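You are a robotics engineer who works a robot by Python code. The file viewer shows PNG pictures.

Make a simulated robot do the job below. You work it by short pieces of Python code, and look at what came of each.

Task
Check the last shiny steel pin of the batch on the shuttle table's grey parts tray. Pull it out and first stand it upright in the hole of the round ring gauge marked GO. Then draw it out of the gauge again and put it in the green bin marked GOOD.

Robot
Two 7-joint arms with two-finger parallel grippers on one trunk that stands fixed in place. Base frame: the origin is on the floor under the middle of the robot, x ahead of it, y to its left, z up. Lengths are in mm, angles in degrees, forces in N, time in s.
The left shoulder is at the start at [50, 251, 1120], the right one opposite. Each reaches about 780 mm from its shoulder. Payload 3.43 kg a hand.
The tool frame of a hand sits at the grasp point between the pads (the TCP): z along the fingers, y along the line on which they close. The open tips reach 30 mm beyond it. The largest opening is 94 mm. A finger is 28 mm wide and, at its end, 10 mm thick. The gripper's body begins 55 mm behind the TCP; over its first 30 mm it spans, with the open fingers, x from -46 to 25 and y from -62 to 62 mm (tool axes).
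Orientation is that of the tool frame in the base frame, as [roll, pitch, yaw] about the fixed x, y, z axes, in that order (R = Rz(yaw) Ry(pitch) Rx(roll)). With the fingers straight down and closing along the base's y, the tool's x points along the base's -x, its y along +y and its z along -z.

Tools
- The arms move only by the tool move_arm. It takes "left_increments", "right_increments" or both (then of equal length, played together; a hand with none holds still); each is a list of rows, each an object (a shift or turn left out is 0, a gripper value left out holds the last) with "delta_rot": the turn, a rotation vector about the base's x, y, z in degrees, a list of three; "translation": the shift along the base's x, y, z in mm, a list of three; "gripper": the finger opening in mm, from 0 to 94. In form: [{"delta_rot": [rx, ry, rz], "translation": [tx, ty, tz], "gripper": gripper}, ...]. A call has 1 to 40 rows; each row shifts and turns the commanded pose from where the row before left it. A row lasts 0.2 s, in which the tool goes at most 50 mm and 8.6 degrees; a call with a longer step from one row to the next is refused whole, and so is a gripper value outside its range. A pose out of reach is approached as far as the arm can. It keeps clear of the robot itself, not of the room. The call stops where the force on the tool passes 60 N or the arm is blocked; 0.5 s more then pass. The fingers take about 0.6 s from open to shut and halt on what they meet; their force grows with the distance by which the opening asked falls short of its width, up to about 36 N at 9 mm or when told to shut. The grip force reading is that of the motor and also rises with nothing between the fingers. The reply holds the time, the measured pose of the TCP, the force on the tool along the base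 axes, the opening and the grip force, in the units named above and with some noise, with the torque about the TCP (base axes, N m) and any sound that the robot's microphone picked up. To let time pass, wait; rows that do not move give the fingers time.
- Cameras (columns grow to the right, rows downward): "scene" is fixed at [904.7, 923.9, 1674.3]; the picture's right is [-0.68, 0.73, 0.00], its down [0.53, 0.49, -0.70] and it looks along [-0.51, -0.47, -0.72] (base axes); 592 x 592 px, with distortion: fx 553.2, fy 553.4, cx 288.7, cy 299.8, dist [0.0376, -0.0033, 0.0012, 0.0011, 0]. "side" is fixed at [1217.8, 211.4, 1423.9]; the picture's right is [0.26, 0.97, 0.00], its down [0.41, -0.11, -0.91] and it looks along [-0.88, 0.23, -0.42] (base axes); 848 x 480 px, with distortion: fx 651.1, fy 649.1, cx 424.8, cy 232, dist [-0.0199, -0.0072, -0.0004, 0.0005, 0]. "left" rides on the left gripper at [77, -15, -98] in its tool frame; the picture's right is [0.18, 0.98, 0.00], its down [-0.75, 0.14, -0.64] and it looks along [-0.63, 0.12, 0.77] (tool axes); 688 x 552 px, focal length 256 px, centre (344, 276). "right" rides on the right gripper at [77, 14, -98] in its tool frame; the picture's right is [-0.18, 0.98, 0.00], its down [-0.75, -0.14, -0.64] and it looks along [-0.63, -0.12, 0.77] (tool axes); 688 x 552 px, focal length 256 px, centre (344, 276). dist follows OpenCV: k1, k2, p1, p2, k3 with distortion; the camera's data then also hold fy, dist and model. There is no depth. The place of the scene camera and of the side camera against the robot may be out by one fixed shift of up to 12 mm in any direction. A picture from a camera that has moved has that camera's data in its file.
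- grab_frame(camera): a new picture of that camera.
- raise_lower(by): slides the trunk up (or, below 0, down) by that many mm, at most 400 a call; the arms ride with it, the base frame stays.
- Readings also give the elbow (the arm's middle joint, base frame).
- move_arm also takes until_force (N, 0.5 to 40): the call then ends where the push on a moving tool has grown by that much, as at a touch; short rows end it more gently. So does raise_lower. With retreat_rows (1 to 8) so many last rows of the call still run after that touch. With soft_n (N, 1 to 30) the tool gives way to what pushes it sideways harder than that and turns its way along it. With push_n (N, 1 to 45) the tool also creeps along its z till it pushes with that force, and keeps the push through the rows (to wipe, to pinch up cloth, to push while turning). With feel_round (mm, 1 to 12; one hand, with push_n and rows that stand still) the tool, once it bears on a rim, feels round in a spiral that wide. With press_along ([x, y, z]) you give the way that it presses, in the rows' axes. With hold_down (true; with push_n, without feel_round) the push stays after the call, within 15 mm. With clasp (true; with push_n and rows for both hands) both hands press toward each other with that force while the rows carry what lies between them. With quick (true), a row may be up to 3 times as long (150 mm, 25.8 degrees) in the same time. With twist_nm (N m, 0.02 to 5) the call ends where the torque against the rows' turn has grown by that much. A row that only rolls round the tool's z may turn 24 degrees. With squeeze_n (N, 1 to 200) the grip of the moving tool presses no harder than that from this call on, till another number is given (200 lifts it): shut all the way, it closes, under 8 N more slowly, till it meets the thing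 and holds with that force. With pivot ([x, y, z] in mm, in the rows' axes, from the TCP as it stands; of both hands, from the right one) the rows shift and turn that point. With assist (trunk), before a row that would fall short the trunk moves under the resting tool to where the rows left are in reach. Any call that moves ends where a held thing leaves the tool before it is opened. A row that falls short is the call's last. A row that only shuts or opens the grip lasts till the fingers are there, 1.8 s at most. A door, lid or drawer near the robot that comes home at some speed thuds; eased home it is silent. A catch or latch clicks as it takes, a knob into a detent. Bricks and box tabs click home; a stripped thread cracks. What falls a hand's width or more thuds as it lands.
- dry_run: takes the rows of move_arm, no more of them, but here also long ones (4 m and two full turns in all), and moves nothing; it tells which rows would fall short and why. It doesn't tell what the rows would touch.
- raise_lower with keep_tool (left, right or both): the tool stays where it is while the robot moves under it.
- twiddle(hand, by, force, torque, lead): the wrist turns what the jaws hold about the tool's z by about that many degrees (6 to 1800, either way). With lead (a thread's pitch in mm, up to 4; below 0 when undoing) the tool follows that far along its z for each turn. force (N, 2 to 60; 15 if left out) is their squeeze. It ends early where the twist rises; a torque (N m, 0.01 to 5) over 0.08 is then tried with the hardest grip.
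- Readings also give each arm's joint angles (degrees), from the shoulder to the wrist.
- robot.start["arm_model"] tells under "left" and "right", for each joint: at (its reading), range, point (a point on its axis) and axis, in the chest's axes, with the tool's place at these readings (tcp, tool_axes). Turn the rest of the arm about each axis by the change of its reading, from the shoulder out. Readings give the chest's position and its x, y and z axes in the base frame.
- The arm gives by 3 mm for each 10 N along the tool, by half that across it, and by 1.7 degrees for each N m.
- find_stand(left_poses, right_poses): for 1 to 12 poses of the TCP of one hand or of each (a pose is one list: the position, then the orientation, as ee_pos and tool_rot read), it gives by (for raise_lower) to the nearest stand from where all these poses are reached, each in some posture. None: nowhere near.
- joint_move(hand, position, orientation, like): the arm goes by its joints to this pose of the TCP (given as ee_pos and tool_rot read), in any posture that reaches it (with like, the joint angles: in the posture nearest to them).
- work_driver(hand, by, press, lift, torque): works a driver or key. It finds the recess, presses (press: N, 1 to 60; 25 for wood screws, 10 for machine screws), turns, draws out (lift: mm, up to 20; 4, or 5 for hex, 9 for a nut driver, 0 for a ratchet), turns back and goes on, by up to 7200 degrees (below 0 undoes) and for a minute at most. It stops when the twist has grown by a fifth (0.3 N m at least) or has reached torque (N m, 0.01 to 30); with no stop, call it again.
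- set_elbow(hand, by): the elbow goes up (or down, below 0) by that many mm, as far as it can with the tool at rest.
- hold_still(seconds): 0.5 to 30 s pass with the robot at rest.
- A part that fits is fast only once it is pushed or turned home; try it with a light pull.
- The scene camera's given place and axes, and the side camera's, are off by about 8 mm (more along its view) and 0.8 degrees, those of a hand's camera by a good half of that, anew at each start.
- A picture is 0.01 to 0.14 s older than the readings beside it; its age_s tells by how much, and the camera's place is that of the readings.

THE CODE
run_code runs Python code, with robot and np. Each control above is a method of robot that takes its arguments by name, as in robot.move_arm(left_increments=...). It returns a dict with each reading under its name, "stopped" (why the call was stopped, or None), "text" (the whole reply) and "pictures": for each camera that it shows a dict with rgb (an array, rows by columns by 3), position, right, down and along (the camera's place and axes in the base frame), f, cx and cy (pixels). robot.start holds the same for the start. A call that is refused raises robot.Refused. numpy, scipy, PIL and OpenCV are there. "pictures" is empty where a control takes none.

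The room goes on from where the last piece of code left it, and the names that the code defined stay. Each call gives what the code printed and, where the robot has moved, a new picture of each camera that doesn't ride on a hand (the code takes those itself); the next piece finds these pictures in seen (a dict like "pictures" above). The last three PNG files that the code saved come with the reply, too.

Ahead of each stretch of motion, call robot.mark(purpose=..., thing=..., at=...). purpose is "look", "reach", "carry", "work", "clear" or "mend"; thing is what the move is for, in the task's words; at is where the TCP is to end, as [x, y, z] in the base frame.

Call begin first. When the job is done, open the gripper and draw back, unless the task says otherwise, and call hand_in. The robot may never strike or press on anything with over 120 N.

Request:
begin()

```text
The code runs in /workdir/runs/start0.
clock: 0.0
left_ee_pos: [234.1, 329.8, 1202.6]
left_tool_rot: [179.9, -0.1, 179.8]
left_contact_force: [-0.4, 0.0, -0.1]
left_wrist_torque: [0.0, 0.0, 0.02]
left_grip_width: 94.0
left_grip_force: 0.1
left_joint angles: [18.7, 126.4, 23.6, 117.8, -36.3, 105.5, -142.6]
left_elbow: [8.0, 484.1, 1298.4]
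right_ee_pos: [277.9, 35.0, 1227.6]
right_tool_rot: [179.9, 0.0, 180.0]
right_contact_force: [0.2, 0.4, -0.2]
right_wrist_torque: [-0.06, 0.01, -0.02]
right_grip_width: 94.1
right_grip_force: 0.1
right_joint angles: [122.6, -2.2, -64.6, 80.9, -58.2, 115.0, -82.1]
right_elbow: [293.4, -220.7, 1287.1]
trunk travel left (down, up): [-336.0, 96.0]
chest position: [0.7, 0.6, 1120.2]
chest axes: [[1.0, 0.0, 0.0], [0.0, 1.0, 0.0], [0.0, 0.0, 1.0]]
at 0 s; pictures: scene, side
```

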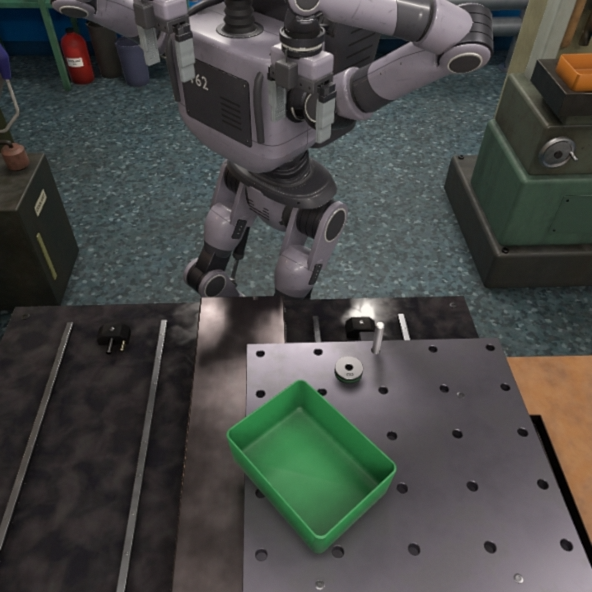

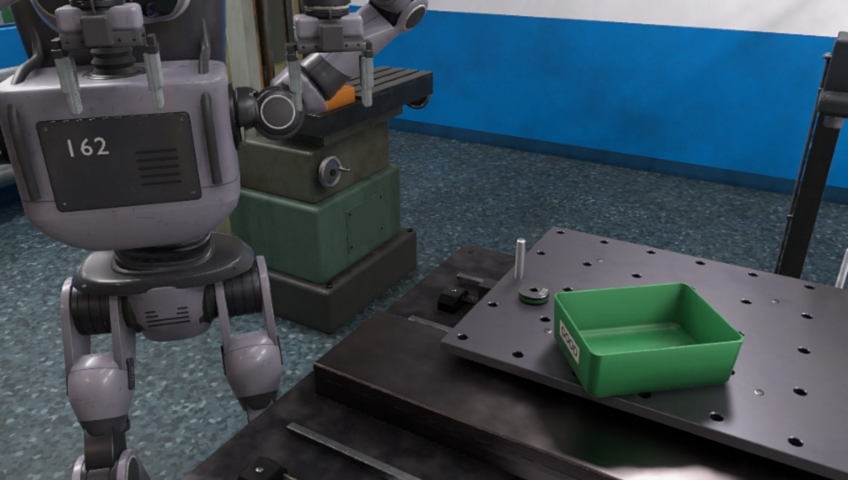

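```python
from PIL import Image
import cv2
print(robot.start.keys())
P=robot.start['pictures']
for k,v in P.items():
    print(k,{a:b for a,b in v.items() if a!='rgb'})
print(robot.start['arm_model'])
def crop(img,box,s,name):
    im=Image.fromarray(np.asarray(img,dtype=np.uint8)).crop(box)
    im=im.resize((im.width*s,im.height*s),Image.BICUBIC); im.save(name)
crop(P['scene']['rgb'],(320,305,420,405),9,'a.png')
crop(P['side']['rgb'],(480,225,580,325),9,'b.png')
l=robot.grab_frame(camera='left')
print(l.keys())
print(l['text'])
```

```text
dict_keys(['stopped', 'text', 'clock', 'left_ee_pos', 'left_tool_rot', 'left_contact_force', 'left_wrist_torque', 'left_grip_width', 'left_grip_force', 'left_joint angles', 'left_elbow', 'right_ee_pos', 'right_tool_rot', 'right_contact_force', 'right_wrist_torque', 'right_grip_width', 'right_grip_force', 'right_joint angles', 'right_elbow', 'trunk travel left (down, up)', 'chest position', 'chest axes', 'pictures', 'arm_model'])
scene {'position': array([ 904.7,  923.9, 1674.3]), 'right': array([-0.6794,  0.7338,  0.    ]), 'down': array([ 0.5269,  0.4879, -0.6959]), 'along': array([-0.5107, -0.4728, -0.7181]), 'f': 553.2, 'cx': 288.7, 'cy': 299.8, 'fy': 553.4, 'dist': array([ 0.0376, -0.0033,  0.0012,  0.0011,  0.    ]), 'model': 'radial', 'age_s': 0.113}
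right {'position': array([ 199.6,   49.8, 1325.6]), 'right': array([1.853e-01, 9.826e-01, 7.000e-04]), 'down': array([ 0.7538, -0.1426,  0.6414]), 'along': array([ 0.6304, -0.1184, -0.7672]), 'f': 255.7, 'cx': 344.0, 'cy': 276.0, 'age_s': 0.107}
left {'position': array([ 155.2,  314.4, 1301.9]), 'right': array([-1.831e-01,  9.831e-01, -7.000e-04]), 'down': array([0.7538, 0.1408, 0.6418]), 'along': array([ 0.631 ,  0.117 , -0.7669]), 'f': 255.7, 'cx': 344.0, 'cy': 276.0, 'age_s': 0.106}
side {'position': array([1217.8,  211.4, 1423.9]), 'right': array([0.2563, 0.9666, 0.    ]), 'down': array([ 0.4068, -0.1079, -0.9071]), 'along': array([-0.8768,  0.2325, -0.4208]), 'f': 651.1, 'cx': 424.8, 'cy': 232.0, 'fy': 649.1, 'dist': array([-0.0199, -0.0072, -0.0004,  0.0005,  0.    ]), 'model': 'radial', 'age_s': 0.123}
{'left': {'at': [18.72, 126.37, 23.58, 117.83, -36.33, 105.5, -142.62], 'range': [[-66.0, 170.0], [-23.0, 147.0], [-147.0, 147.0], [2.0, 144.0], [-164.0, 164.0], [-115.0, 115.0], [-172.0, 172.0]], 'point': [[50.0, 186.7, 0.0], [50.0, 251.1, 0.0], [33.0, 323.0, 50.1], [8.6, 486.0, 179.1], [82.9, 444.1, 219.3], [232.7, 329.4, 271.8], [232.8, 329.4, 216.8]], 'axis': [[0.0, -1.0, 0.0], [0.9471, 0.0, 0.321], [0.1903, -0.8052, -0.5616], [0.6158, 0.5435, -0.5705], [-0.765, 0.5857, -0.2678], [0.6078, 0.7941, 0.0004], [-0.0006, 0.0, 1.0]], 'slides': [False, False, False, False, False, False, False], 'tcp': [232.9, 329.4, 81.8], 'tool_axes': [[-1.0, 0.0009, -0.0006], [0.0009, 1.0, 0.0], [0.0006, 0.0, -1.0]]}, 'right': {'at': [122.59, -2.21, -64.65, 80.94, -58.2, 114.98, -82.13], 'range': [[-66.0, 170.0], [-23.0, 147.0], [-147.0, 147.0], [2.0, 144.0], [-164.0, 164.0], [-115.0, 115.0], [-172.0, 172.0]], 'point': [[50.0, -186.7, 0.0], [50.0, -251.1, 0.0], [125.2, -247.7, 48.0],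 [295.4, -221.6, 167.0], [301.4, -140.9, 215.5], [277.0, 34.9, 298.2], [277.0, 34.9, 243.2]], 'axis': [[0.0, -1.0, 0.0], [0.5386, 0.0, -0.8426], [0.842, 0.0386, 0.5382], [-0.4728, -0.4279, 0.7703], [-0.1242, 0.8978, 0.4225], [-0.9906, -0.137, 0.0], [-0.0001, 0.0002, -1.0]], 'slides': [False, False, False, False, False, False, False], 'tcp': [277.0, 34.9, 108.2], 'tool_axes': [[-1.0, -0.0001, 0.0001], [-0.0001, 1.0, 0.0002], [-0.0001, 0.0002, -1.0]]}}
dict_keys(['stopped', 'text', 'taken', 'pictures'])
taken
at 0 s; pictures: a.png, b.png
```

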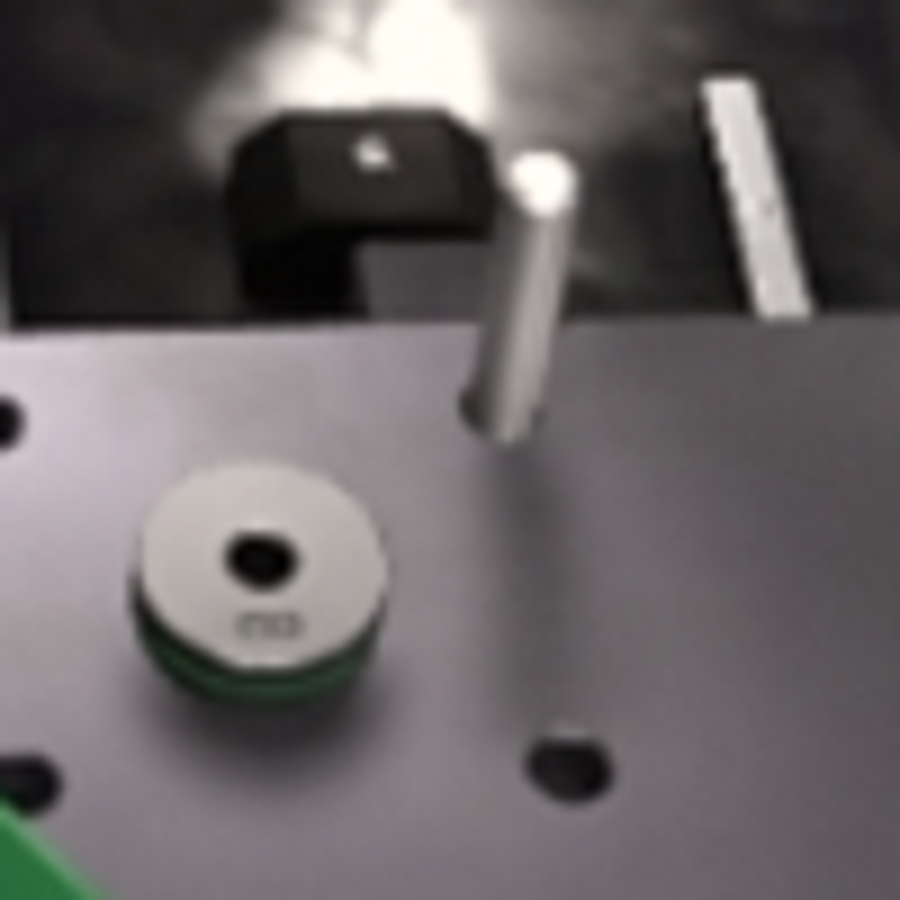

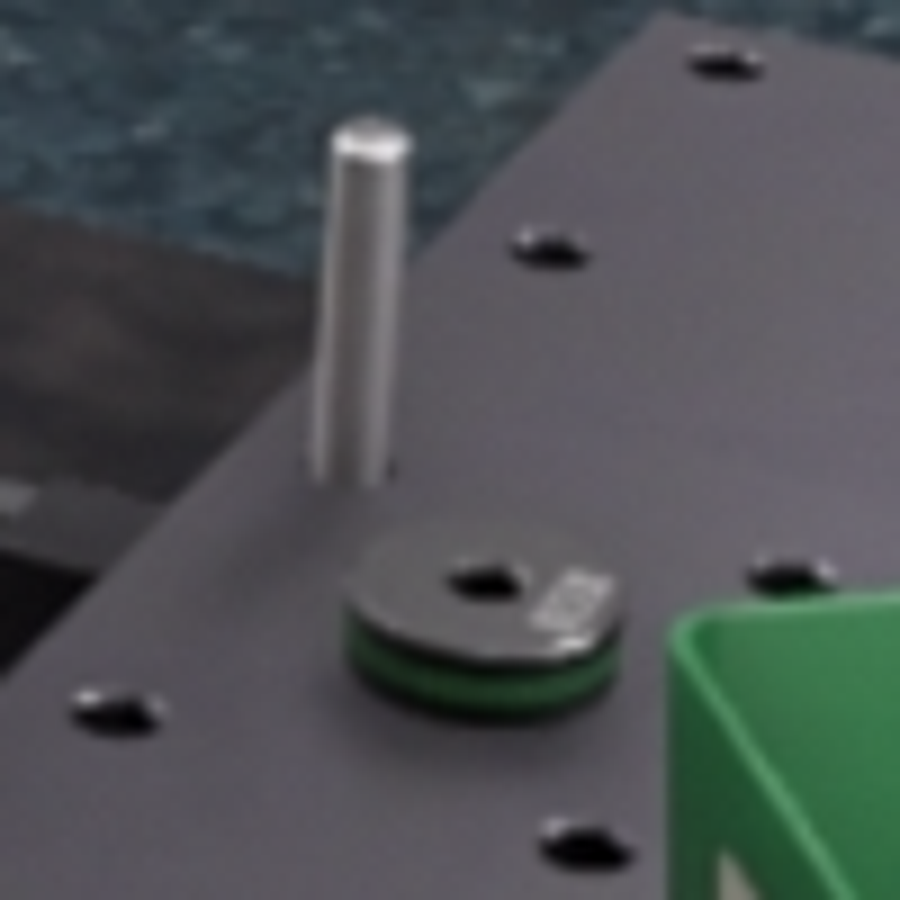

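```python
def ray(c,uv):
    K=np.array([[c['f'],0,c['cx']],[0,c.get('fy',c['f']),c['cy']],[0,0,1]])
    d=np.array(c.get('dist',np.zeros(5)),float)
    p=cv2.undistortPoints(np.array([[uv]],float),K,d)[0,0]
    v=p[0]*np.array(c['right'])+p[1]*np.array(c['down'])+np.array(c['along'])
    return np.array(c['position'],float),v/np.linalg.norm(v)
def proj(c,X):
    K=np.array([[c['f'],0,c['cx']],[0,c.get('fy',c['f']),c['cy']],[0,0,1]])
    d=np.array(c.get('dist',np.zeros(5)),float)
    R=np.array([c['right'],c['down'],c['along']])
    x=(np.atleast_2d(X)-c['position'])@R.T
    return cv2.projectPoints(x.astype(float),np.zeros(3),np.zeros(3),K,d)[0][:,0]
def tri(rs):
    A=np.zeros((3,3));b=np.zeros(3)
    for o,v in rs:
        M=np.eye(3)-np.outer(v,v);A+=M;b+=M@o
    X=np.linalg.solve(A,b)
    return X,[float(np.linalg.norm(np.cross(X-o,v))) for o,v in rs]
def onz(c,uv,z):
    o,v=ray(c,uv);return o+v*(z-o[2])/v[2]
np.set_printoptions(precision=2,suppress=True)
sc,sd=P['scene'],P['side']
def A(x,y):return (320+x/9-.5,305+y/9-.5)
def B(x,y):return (480+x/9-.5,225+y/9-.5)
for n,a,b in [('pin top',A(543,182),B(371,140)),('pin base',A(503,413),B(350,475)),('gauge hole',A(261,559),B(485,581)),('hole',A(570,767),B(790,577)),
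  ('bin1',(302,381),(556,293)),('bin2',(228,435),(592,357)),('bin3',(320,547),(743,338)),('bin4',(396,467),(685,284)),('corner',(247,344),(441,341)),('corner2',(498,338),(554,227))]:
    print(n,tri([ray(sc,a),ray(sd,b)]))
L0=l['pictures']['left']
Image.fromarray(L0['rgb']).resize((1376,1104),Image.BICUBIC).save('a.png')
R0=robot.grab_frame(camera='right')['pictures']['right']
Image.fromarray(R0['rgb']).resize((1376,1104),Image.BICUBIC).save('b.png')
```

```text
pin top (array([334.39, 608.95, 963.88]), [2.442204104739855, 2.4422041047399765])
pin base (array([334.64, 609.32, 894.66]), [2.4372167861006337, 2.43721678610077])
gauge hole (array([407.52, 603.81, 912.84]), [2.9190265801629836, 2.9190265801630546])
hole (array([395.44, 669.62, 896.89]), [3.328717467032959, 3.328717467033083])
bin1 (array([512.07, 589.16, 965.78]), [4.177545023935047, 4.177545023935065])
bin2 (array([652.69, 570.79, 959.38]), [4.398590382128686, 4.398590382128555])
bin3 (array([677.49, 768.88, 963.88]), [9.813471866068436, 9.813471866068738])
bin4 (array([531.45, 780.49, 963.98]), [2.90084846363711, 2.900848463637267])
corner (array([483.63, 430.89, 897.19]), [1.8704199690130427, 1.8704199690130552])
corner2 (array([158.51, 756.  , 893.62]), [1.6282252551290628, 1.6282252551293008])
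at 0 s; pictures: a.png, b.png
```

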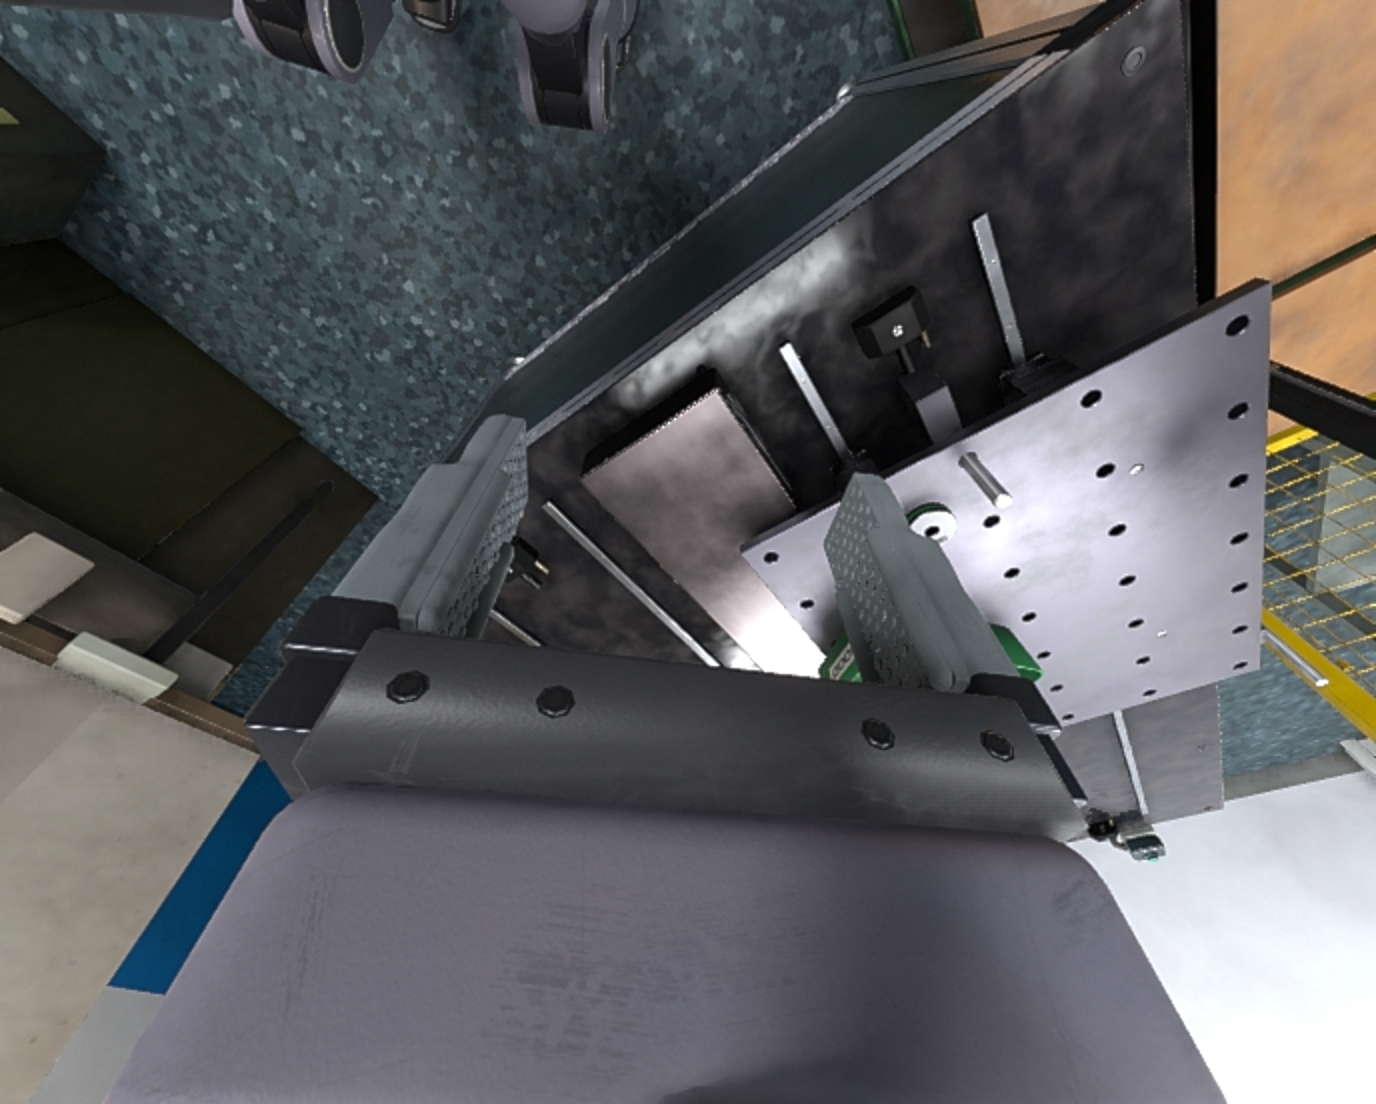

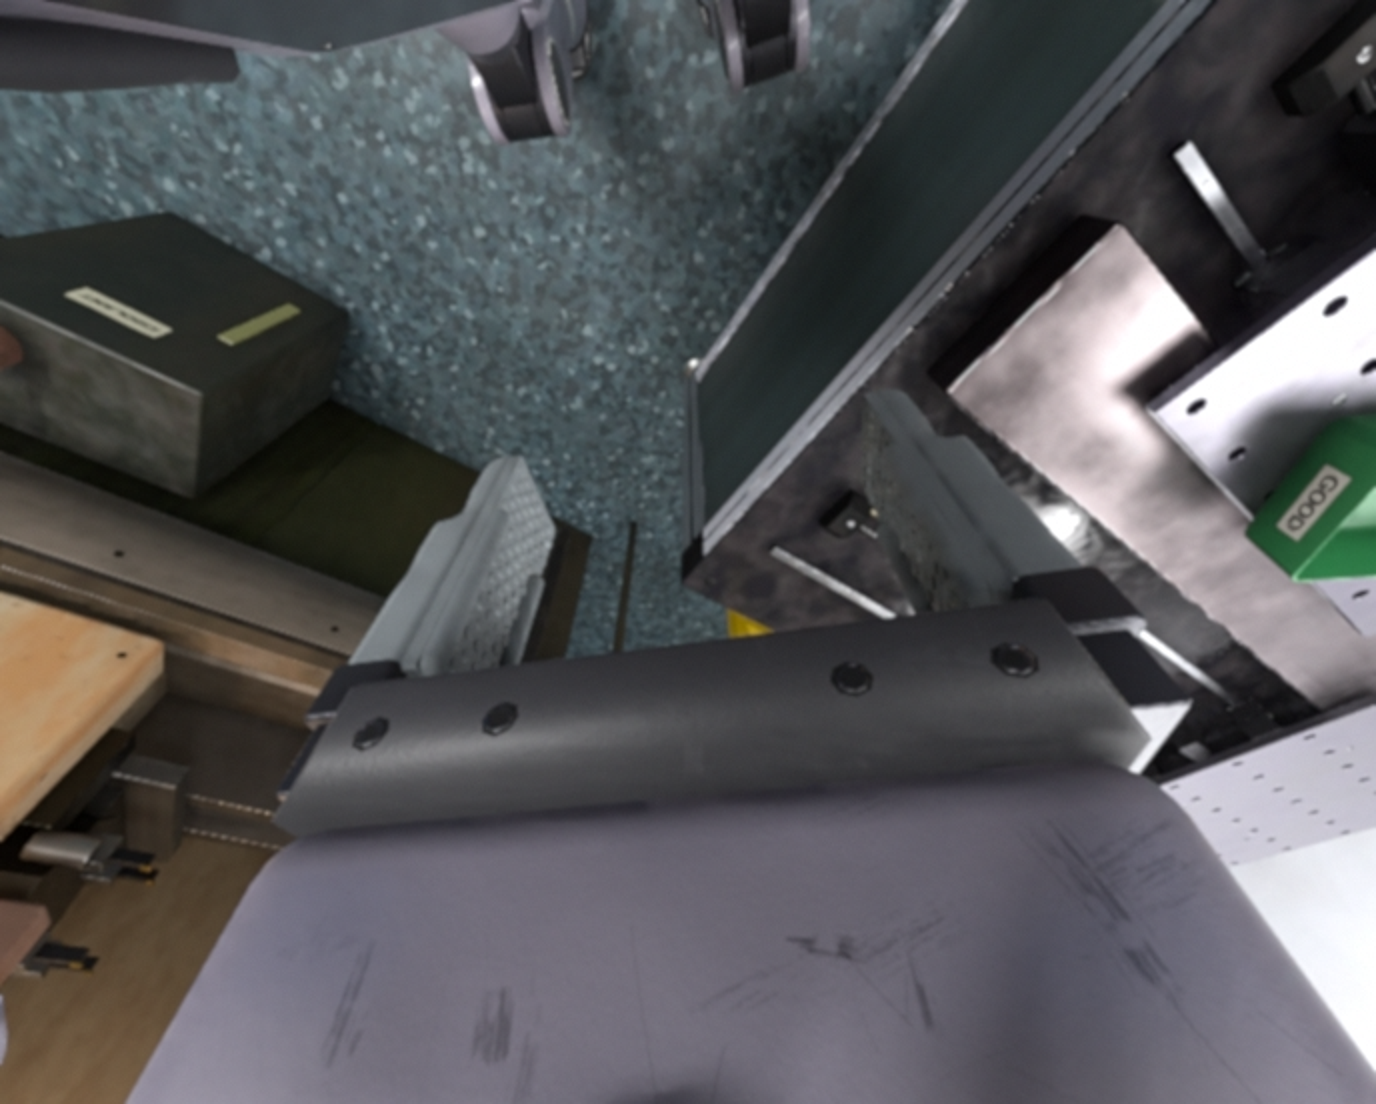

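```python
def avg(cam,n=6):
    fs=[robot.grab_frame(camera=cam)['pictures'][cam] for _ in range(n)]
    c=dict(fs[-1]); c['rgb']=np.mean([f['rgb'].astype(float) for f in fs],0)
    for k in ('position','right','down','along'): c[k]=np.mean([f[k] for f in fs],0)
    return c
SC,SD,L0,R0=avg('scene'),avg('side'),avg('left'),avg('right')
print(L0['position'],R0['position'])
crop(SC['rgb'],(215,310,592,592),4,'a.png')
crop(SD['rgb'],(430,200,848,480),4,'b.png')
crop(L0['rgb'],(360,120,688,380),5,'c.png')
```

```text
[ 155.2  314.4 1301.9] [ 199.6   49.8 1325.6]
at 0 s; pictures: a.png, b.png, c.png
```

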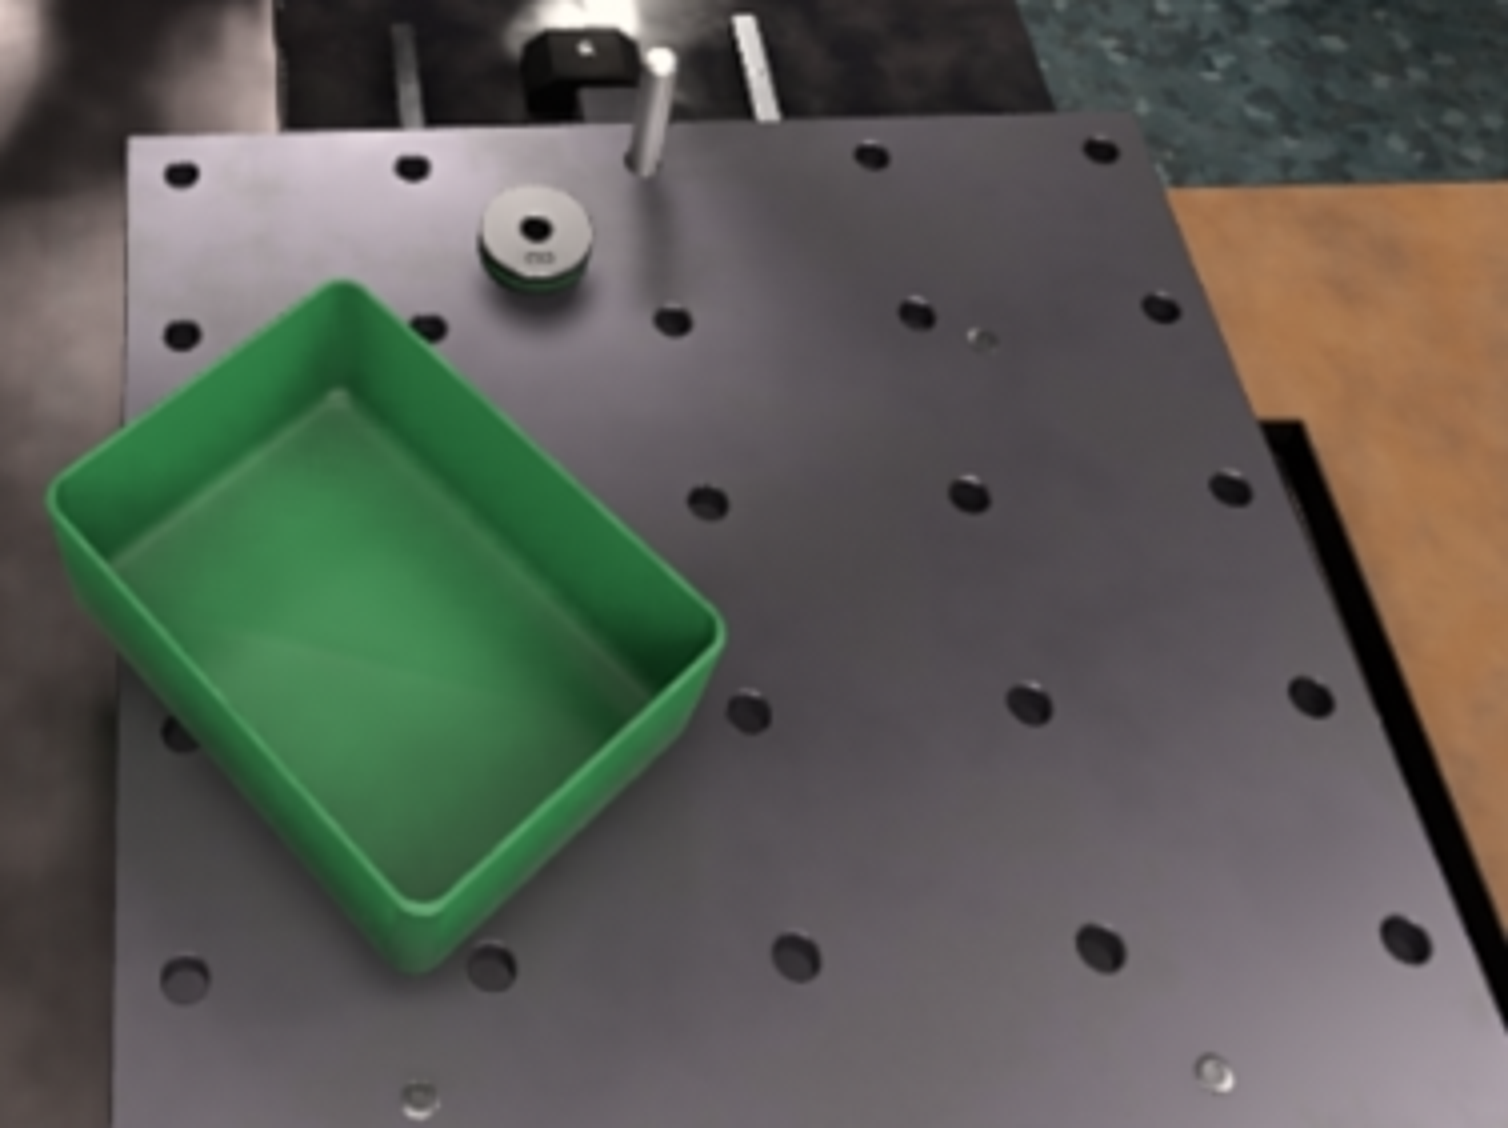

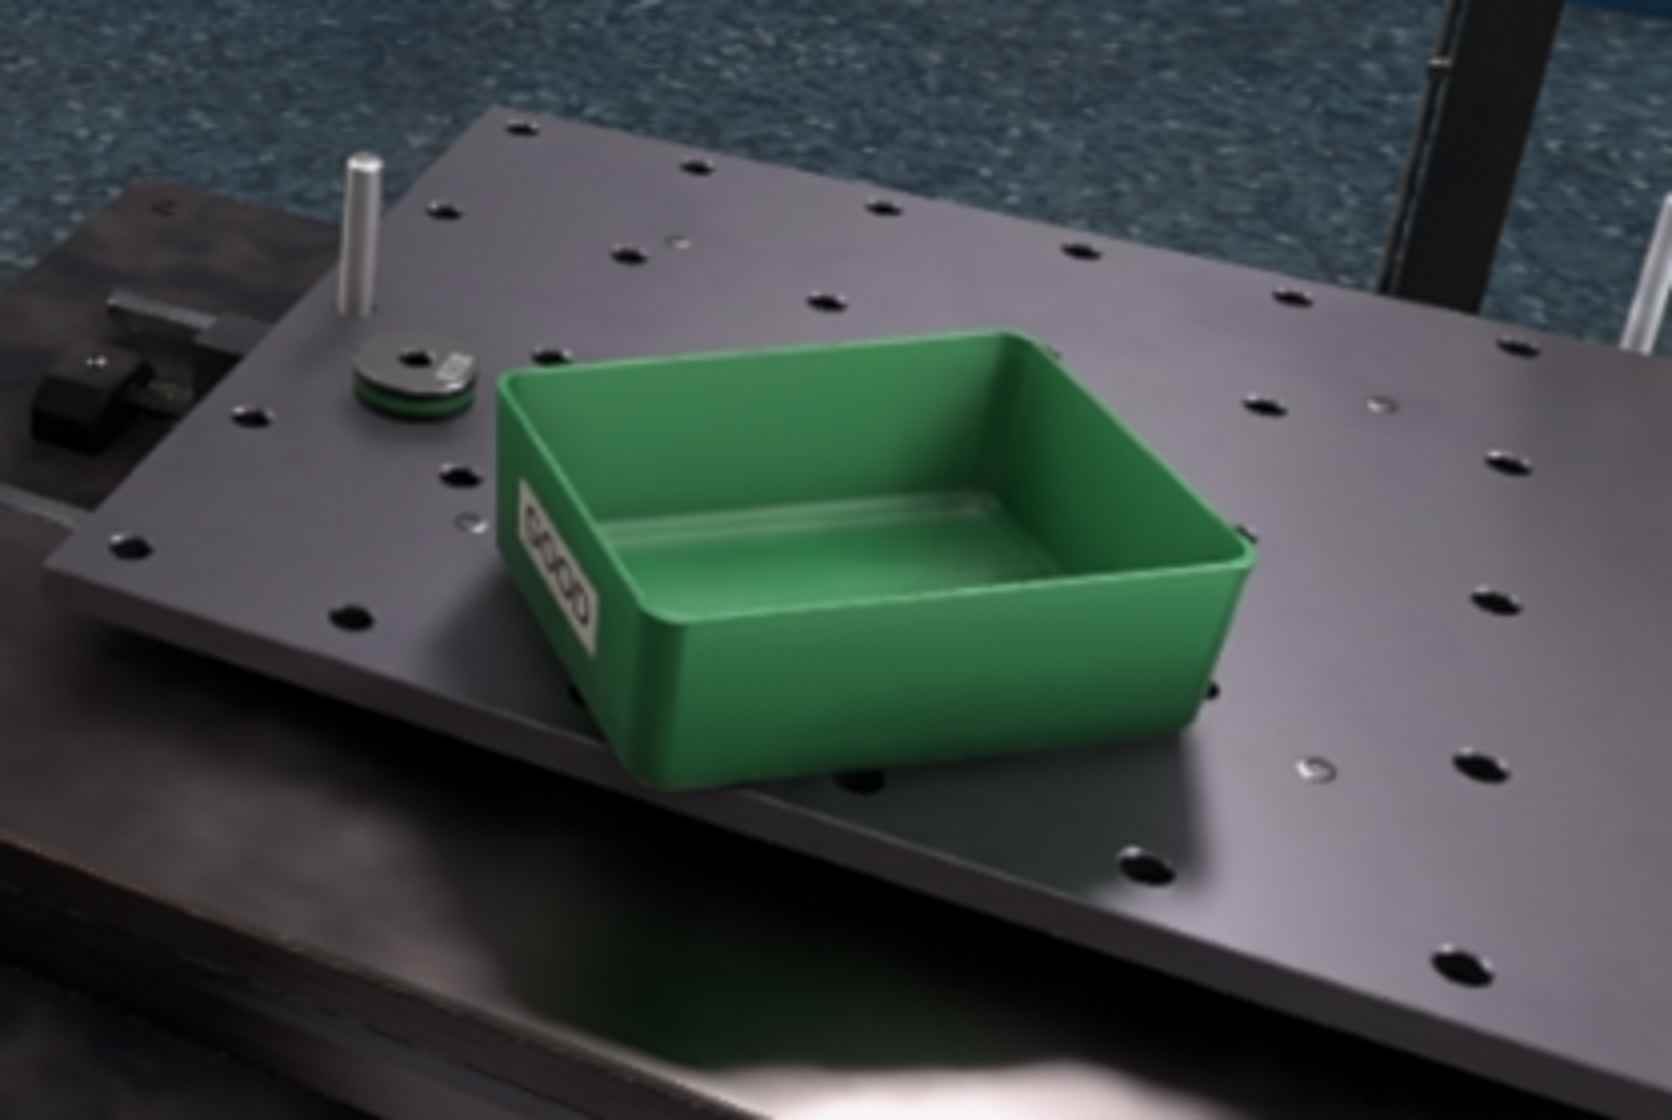

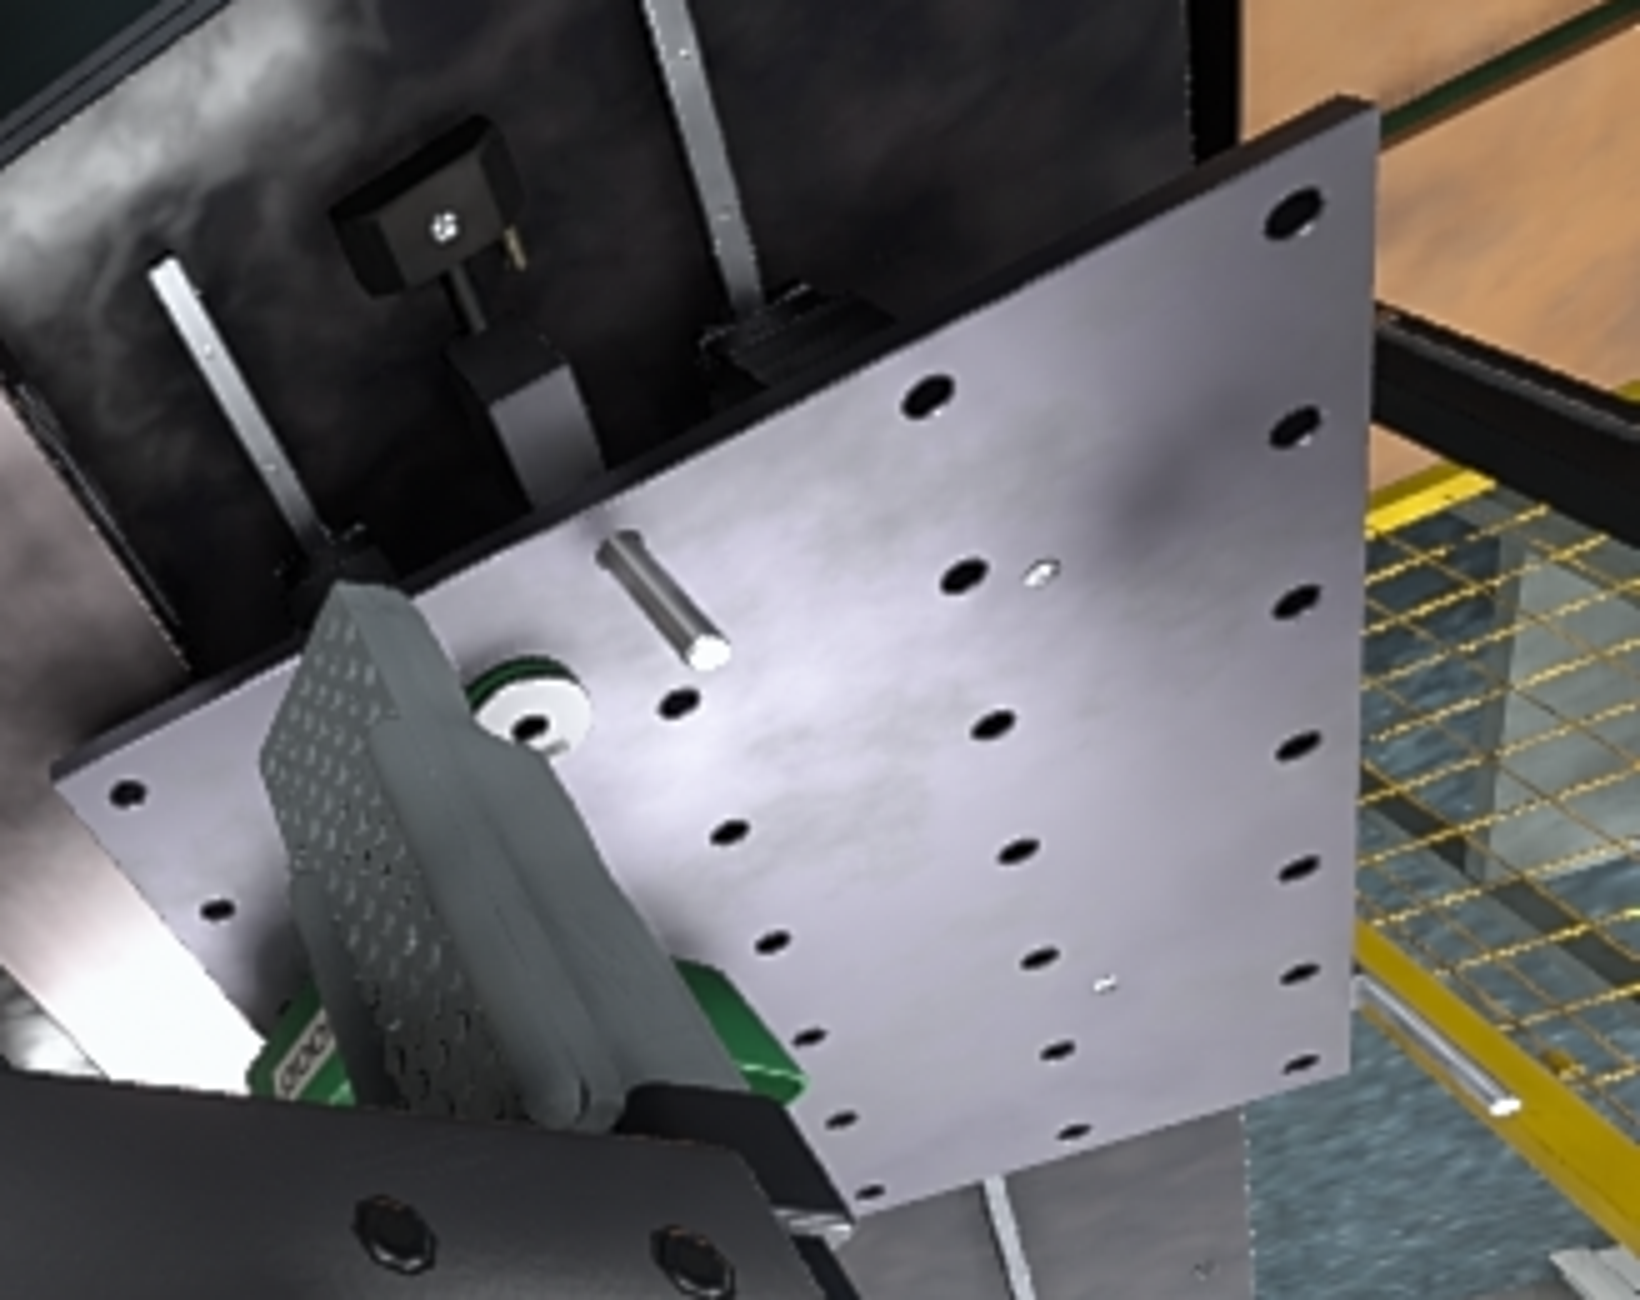

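```python
from scipy.optimize import least_squares
from scipy.spatial.transform import Rotation as Rot
def U(x0,y0,s): return lambda x,y:(x0+x/s-.5,y0+y/s-.5)
a=U(215,310,4);b=U(430,200,4);c=U(360,120,5);d=U(0,0,2)
obs={'SC':{(-2,0):a(181,174),(-1,0):a(412,167),(1,0):a(871,155),(2,0):a(1101,149),(-2,1):a(182,334),(0,1):a(673,320),(1,1):a(917,313),(2,1):a(1161,307),(0,2):a(708,502),(1,2):a(969,494),(2,2):a(1231,487),(0,3):a(749,711),(1,3):a(1030,703),(2,3):a(1311,696),(-2,4):a(185,978),(-1,4):a(491,966),(0,4):a(796,956),(1,4):a(1101,947),(2,4):a(1406,939),
 'top':A(543,182),'g':a(536,228.5)},
'SD':{(-2,0):b(131,546),(-1,0):b(252,415),(1,0):b(445,210),(2,0):b(522,128),(-2,1):b(352,617),(-1,1):b(461,475),(1,1):b(630,255),(2,1):b(697,166),(1,2):b(827,301),(2,2):b(884,207),(2,3):b(1082,250),(1,4):b(1265,406),(2,4):b(1293,297),(2,5):b(1519,346),(1,5):b(1508,463),(0,5):b(1496,601),(-1,5):b(1481,765),(-2,5):b(1462,965),(-2,4):b(1146,865),
 'top':B(371,140),'g':b(416,357.5)},
'L0':{(-2,0):c(127,794),(-2,1):c(218,910),(1,0):c(928,396),(2,0):c(1294,213),(0,1):c(679,703),(1,1):c(964,576),(2,1):c(1296,427),(0,2):c(730,832),(1,2):c(993,724),(2,2):c(1297,601),(0,3):c(773,941),(1,3):c(1019,851),(2,3):c(1299,746),(0,4):c(810,1036),(1,4):c(1040,958),(2,4):c(1300,868),(0,5):c(842,1119),(1,5):c(1058,1050),(2,5):c(1300,973),(0,6):c(870,1192),(1,6):c(1074,1132),(2,6):c(1302,1063),
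 'top':c(710,652),'g':c(531,728)},
'R0':{(-2,0):d(1196,406),(-1,0):d(1335,305),(-2,1):d(1237,453),(-2,5):d(1360,594)}}
cams={'SC':SC,'SD':SD,'L0':L0,'R0':R0}
grp={'SC':0,'SD':1,'L0':2,'R0':3}
def adj(c,p):
    R=np.array([c['right'],c['down'],c['along']]).T
    u,_,vt=np.linalg.svd(R);R=u@vt
    R2=R@Rot.from_rotvec(np.radians(p[3:6])).as_matrix()
    o=dict(c);o['position']=np.array(c['position'])+R@p[:3]
    o['right'],o['down'],o['along']=R2.T
    return o
def pt(x,k):
    if k=='top':return x[6:9]
    if k=='g':return x[9:12]
    t=np.radians(x[3])
    return x[:3]+k[0]*x[4]*np.array([-np.sin(t),np.cos(t),0])+k[1]*x[5]*np.array([np.cos(t),np.sin(t),0])
def res(x):
    r=[]
    for n,o in obs.items():
        cc=adj(cams[n],x[12+6*grp[n]:18+6*grp[n]])
        r+=list(((proj(cc,np.array([pt(x,k) for k in o]))-np.array(list(o.values())))/0.25).ravel())
    for g in range(4):
        p=x[12+6*g:18+6*g]
        r+=list(p[:3]/(8 if g<2 else 3))+list(p[3:]/(0.6 if g<2 else 0.35))
    return np.array(r)
x0=np.r_[334,609,895,45,102,86,334,609,964,407,604,913,np.zeros(24)]
s=least_squares(res,x0,loss='soft_l1');X=s.x
sig=np.sqrt(np.diag(np.linalg.inv(s.jac.T@s.jac)))
print(X[:12],sig[:12]);print(X[12:].reshape(4,6));print(np.sqrt(np.mean(s.fun**2)),np.abs(s.fun).max())
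SCa,SDa=adj(SC,X[12:18]),adj(SD,X[18:24])
for n,p,q in [('b1',a(343,281),b(503,376)),('b2',a(50,495),b(655,618)),('b3',a(420,910),b(1251,558)),('b4',a(722,630),b(1018,333))]:
    print(n,tri([ray(SCa,p),ray(SDa,q)]))
def Rof(rpy): return Rot.from_euler('xyz',rpy,degrees=True)
st=robot.start
p0=np.array(st['left_ee_pos']);r0=Rof(st['left_tool_rot'])
for yaw in (0,20,38,60):
    Rg=Rof([180,0,180+yaw])
    u=np.array([np.cos(np.radians(45)),np.sin(np.radians(45)),0])
    Rb=Rot.from_rotvec(np.radians(38)*np.cross([0,0,-1],u))*Rof([180,0,180+45])
    W=[(np.array([334,609,1030]),Rg),(np.array([334,609,950]),Rg),(np.array([407,604,1000]),Rg),(np.array([407,604,962]),Rg),(np.array([430,610,1060]),Rg),(np.array([565,655,1050]),Rb),(np.array([565,655,955]),Rb)]
    rows=[];p,r=p0,r0
    for q,R in W:
        rows.append({'translation':(q-p).tolist(),'delta_rot':(R*r.inv()).as_rotvec(degrees=True).tolist()});p,r=q,R
    print(yaw,robot.dry_run(left_increments=rows)['text'])
crop(SD['rgb'],(250,0,450,150),6,'a.png')
crop(SC['rgb'],(110,0,370,170),5,'b.png')
```

```text
[336.33 610.1  888.78  45.05 102.56  85.18 336.07 610.51 955.91 408.28
 605.48 904.66] [3.12 3.8  4.52 0.21 0.75 0.61 3.13 3.8  4.19 3.22 3.78 4.45]
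[[-1.77  5.57 16.09 -0.    0.21 -0.14]
 [ 5.5   8.65  0.92 -0.06 -0.13  0.05]
 [ 1.15 -1.44 -3.48  0.22  0.01  0.43]
 [-0.4   4.43  0.71 -0.09  0.1   0.15]]
0.4803451733624134 2.0114764117609445
b1 (array([513.59, 588.53, 958.04]), [0.41192047511004193, 0.41192047511006674])
b2 (array([653.12, 572.93, 955.77]), [0.4167668446241638, 0.4167668446239868])
b3 (array([674.29, 764.55, 957.41]), [0.14664765079113135, 0.1466476507913364])
b4 (array([533.34, 779.22, 958.05]), [0.29404197001686405, 0.29404197001682764])
0 left hand would fall short: row 1, 2, 3, 4, 5, 6 (row 1: joint 6, 7 at its end (1 is at the shoulder); short by 88.0 mm and 0.0 degrees; another posture of the arm reaches the last pose; with assist the robot looks for a place from which the rows are in reach)
20 left hand would fall short: row 5 (row 5: joint 7 at its end (1 is at the shoulder); short by 16.0 mm and 0.0 degrees; another posture of the arm reaches the last pose; with assist the robot looks for a place from which the rows are in reach)
38 every row is in reach
60 every row is in reach
at 0 s; pictures: scene, side, a.png, b.png
```

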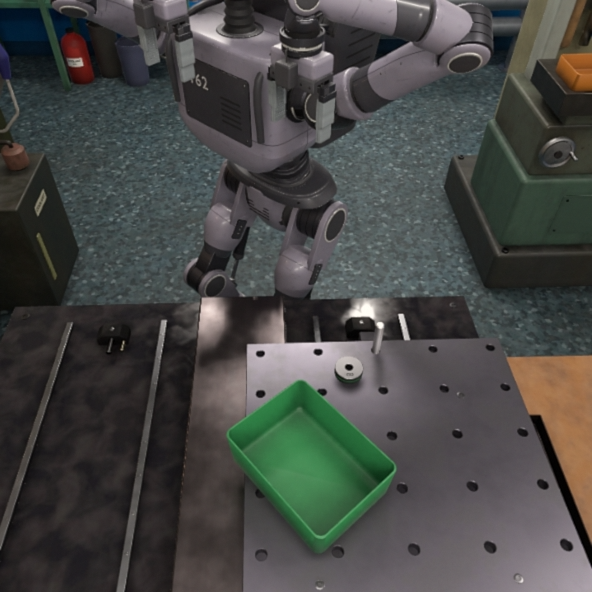

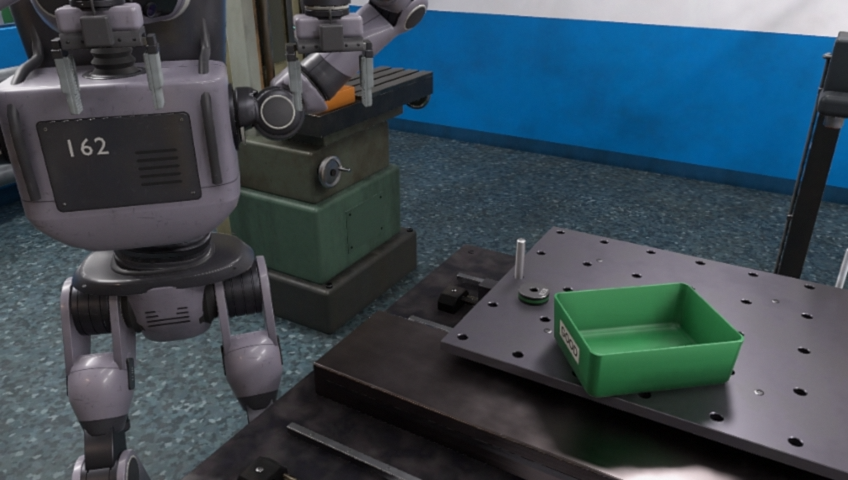

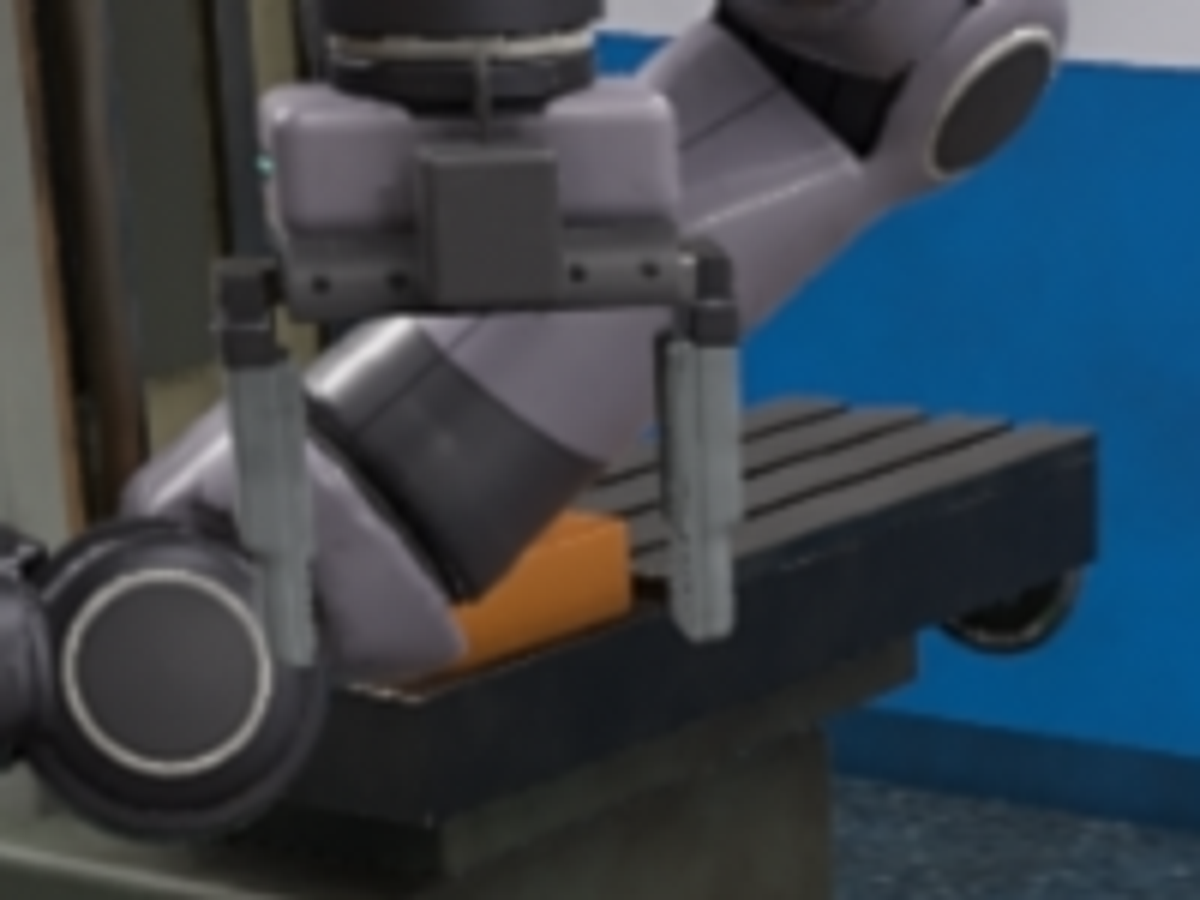

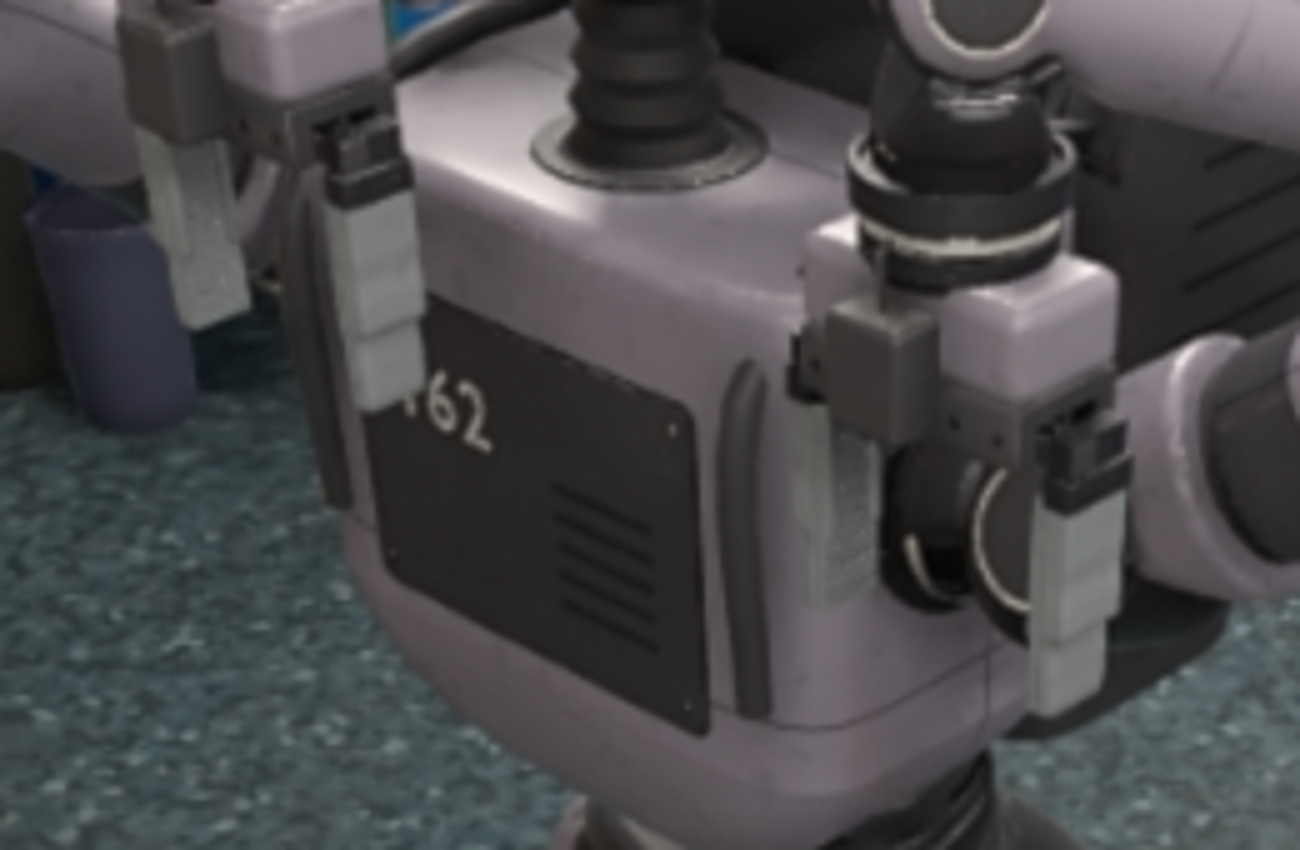

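```python
def ease(n):
    t=np.linspace(0,1,n+1);return 0.5-0.5*np.cos(np.pi*t)
def bez(ctrl,s):
    c=[np.array(p,float) for p in ctrl]
    while len(c)>1:c=[c[i]*(1-s)+c[i+1]*s for i in range(len(c)-1)]
    return c[0]
def mkrows(ps,Rs,gs=None):
    rows=[]
    for i in range(1,len(ps)):
        r={'translation':(ps[i]-ps[i-1]).tolist(),'delta_rot':(Rs[i]*Rs[i-1].inv()).as_rotvec(degrees=True).tolist()}
        if gs is not None and gs[i] is not None:r['gripper']=float(gs[i])
        rows.append(r)
    return rows
def path(ctrl,Ra,Rb,n,g=None):
    S=ease(n);rv=(Rb*Ra.inv()).as_rotvec()
    return mkrows([bez(ctrl,s) for s in S],[Rot.from_rotvec(rv*s)*Ra for s in S],None if g is None else [g]*(n+1))
def show(r):
    print('\n'.join(x for x in r['text'].split('\n') if not x.startswith('right_') and not x.startswith('chest axes')))
Rg=Rof([180,0,240])
tgt=np.array([336,610,1008.])
rows=path([p0,[320,570,1130],tgt],r0,Rg,13,44)
dr=robot.dry_run(left_increments=rows)['text'];print(dr)
if 'every row' in dr:
    robot.mark(purpose='reach',thing='shiny steel pin',at=[336,610,948])
    r1=robot.move_arm(left_increments=rows);show(r1)
    L1=avg('left');print({k:v for k,v in L1.items() if k!='rgb'})
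    crop(L1['rgb'],(0,0,688,552),2,'a.png')
    crop(L1['rgb'],(220,130,440,310),7,'b.png')
```

```text
every row is in reach
clock: 3.1
left_ee_pos: [334.7, 609.6, 1006.9]
left_tool_rot: [-179.9, -0.1, -120.1]
left_contact_force: [-0.4, -0.7, -0.8]
left_wrist_torque: [0.02, 0.0, 0.02]
left_grip_width: 44.2
left_grip_force: 0.0
left_joint angles: [9.3, 107.2, -14.7, 83.1, -72.3, 87.2, -130.9]
left_elbow: [57.0, 539.3, 1206.3]
left joints allow a turn about the tool's z of: [40.0, -330.0]
trunk travel left (down, up): [-336.0, 96.0]
chest position: [0.6, 0.6, 1120.0]
{'position': array([ 308.3,  534.5, 1105.7]), 'right': array([-0.94,  0.33, -0.  ]), 'down': array([0.25, 0.73, 0.64]), 'along': array([ 0.21,  0.6 , -0.77]), 'f': 255.7, 'cx': 344.0, 'cy': 276.0, 'age_s': 0.12}
at 3 s; pictures: scene, side, a.png, b.png
```

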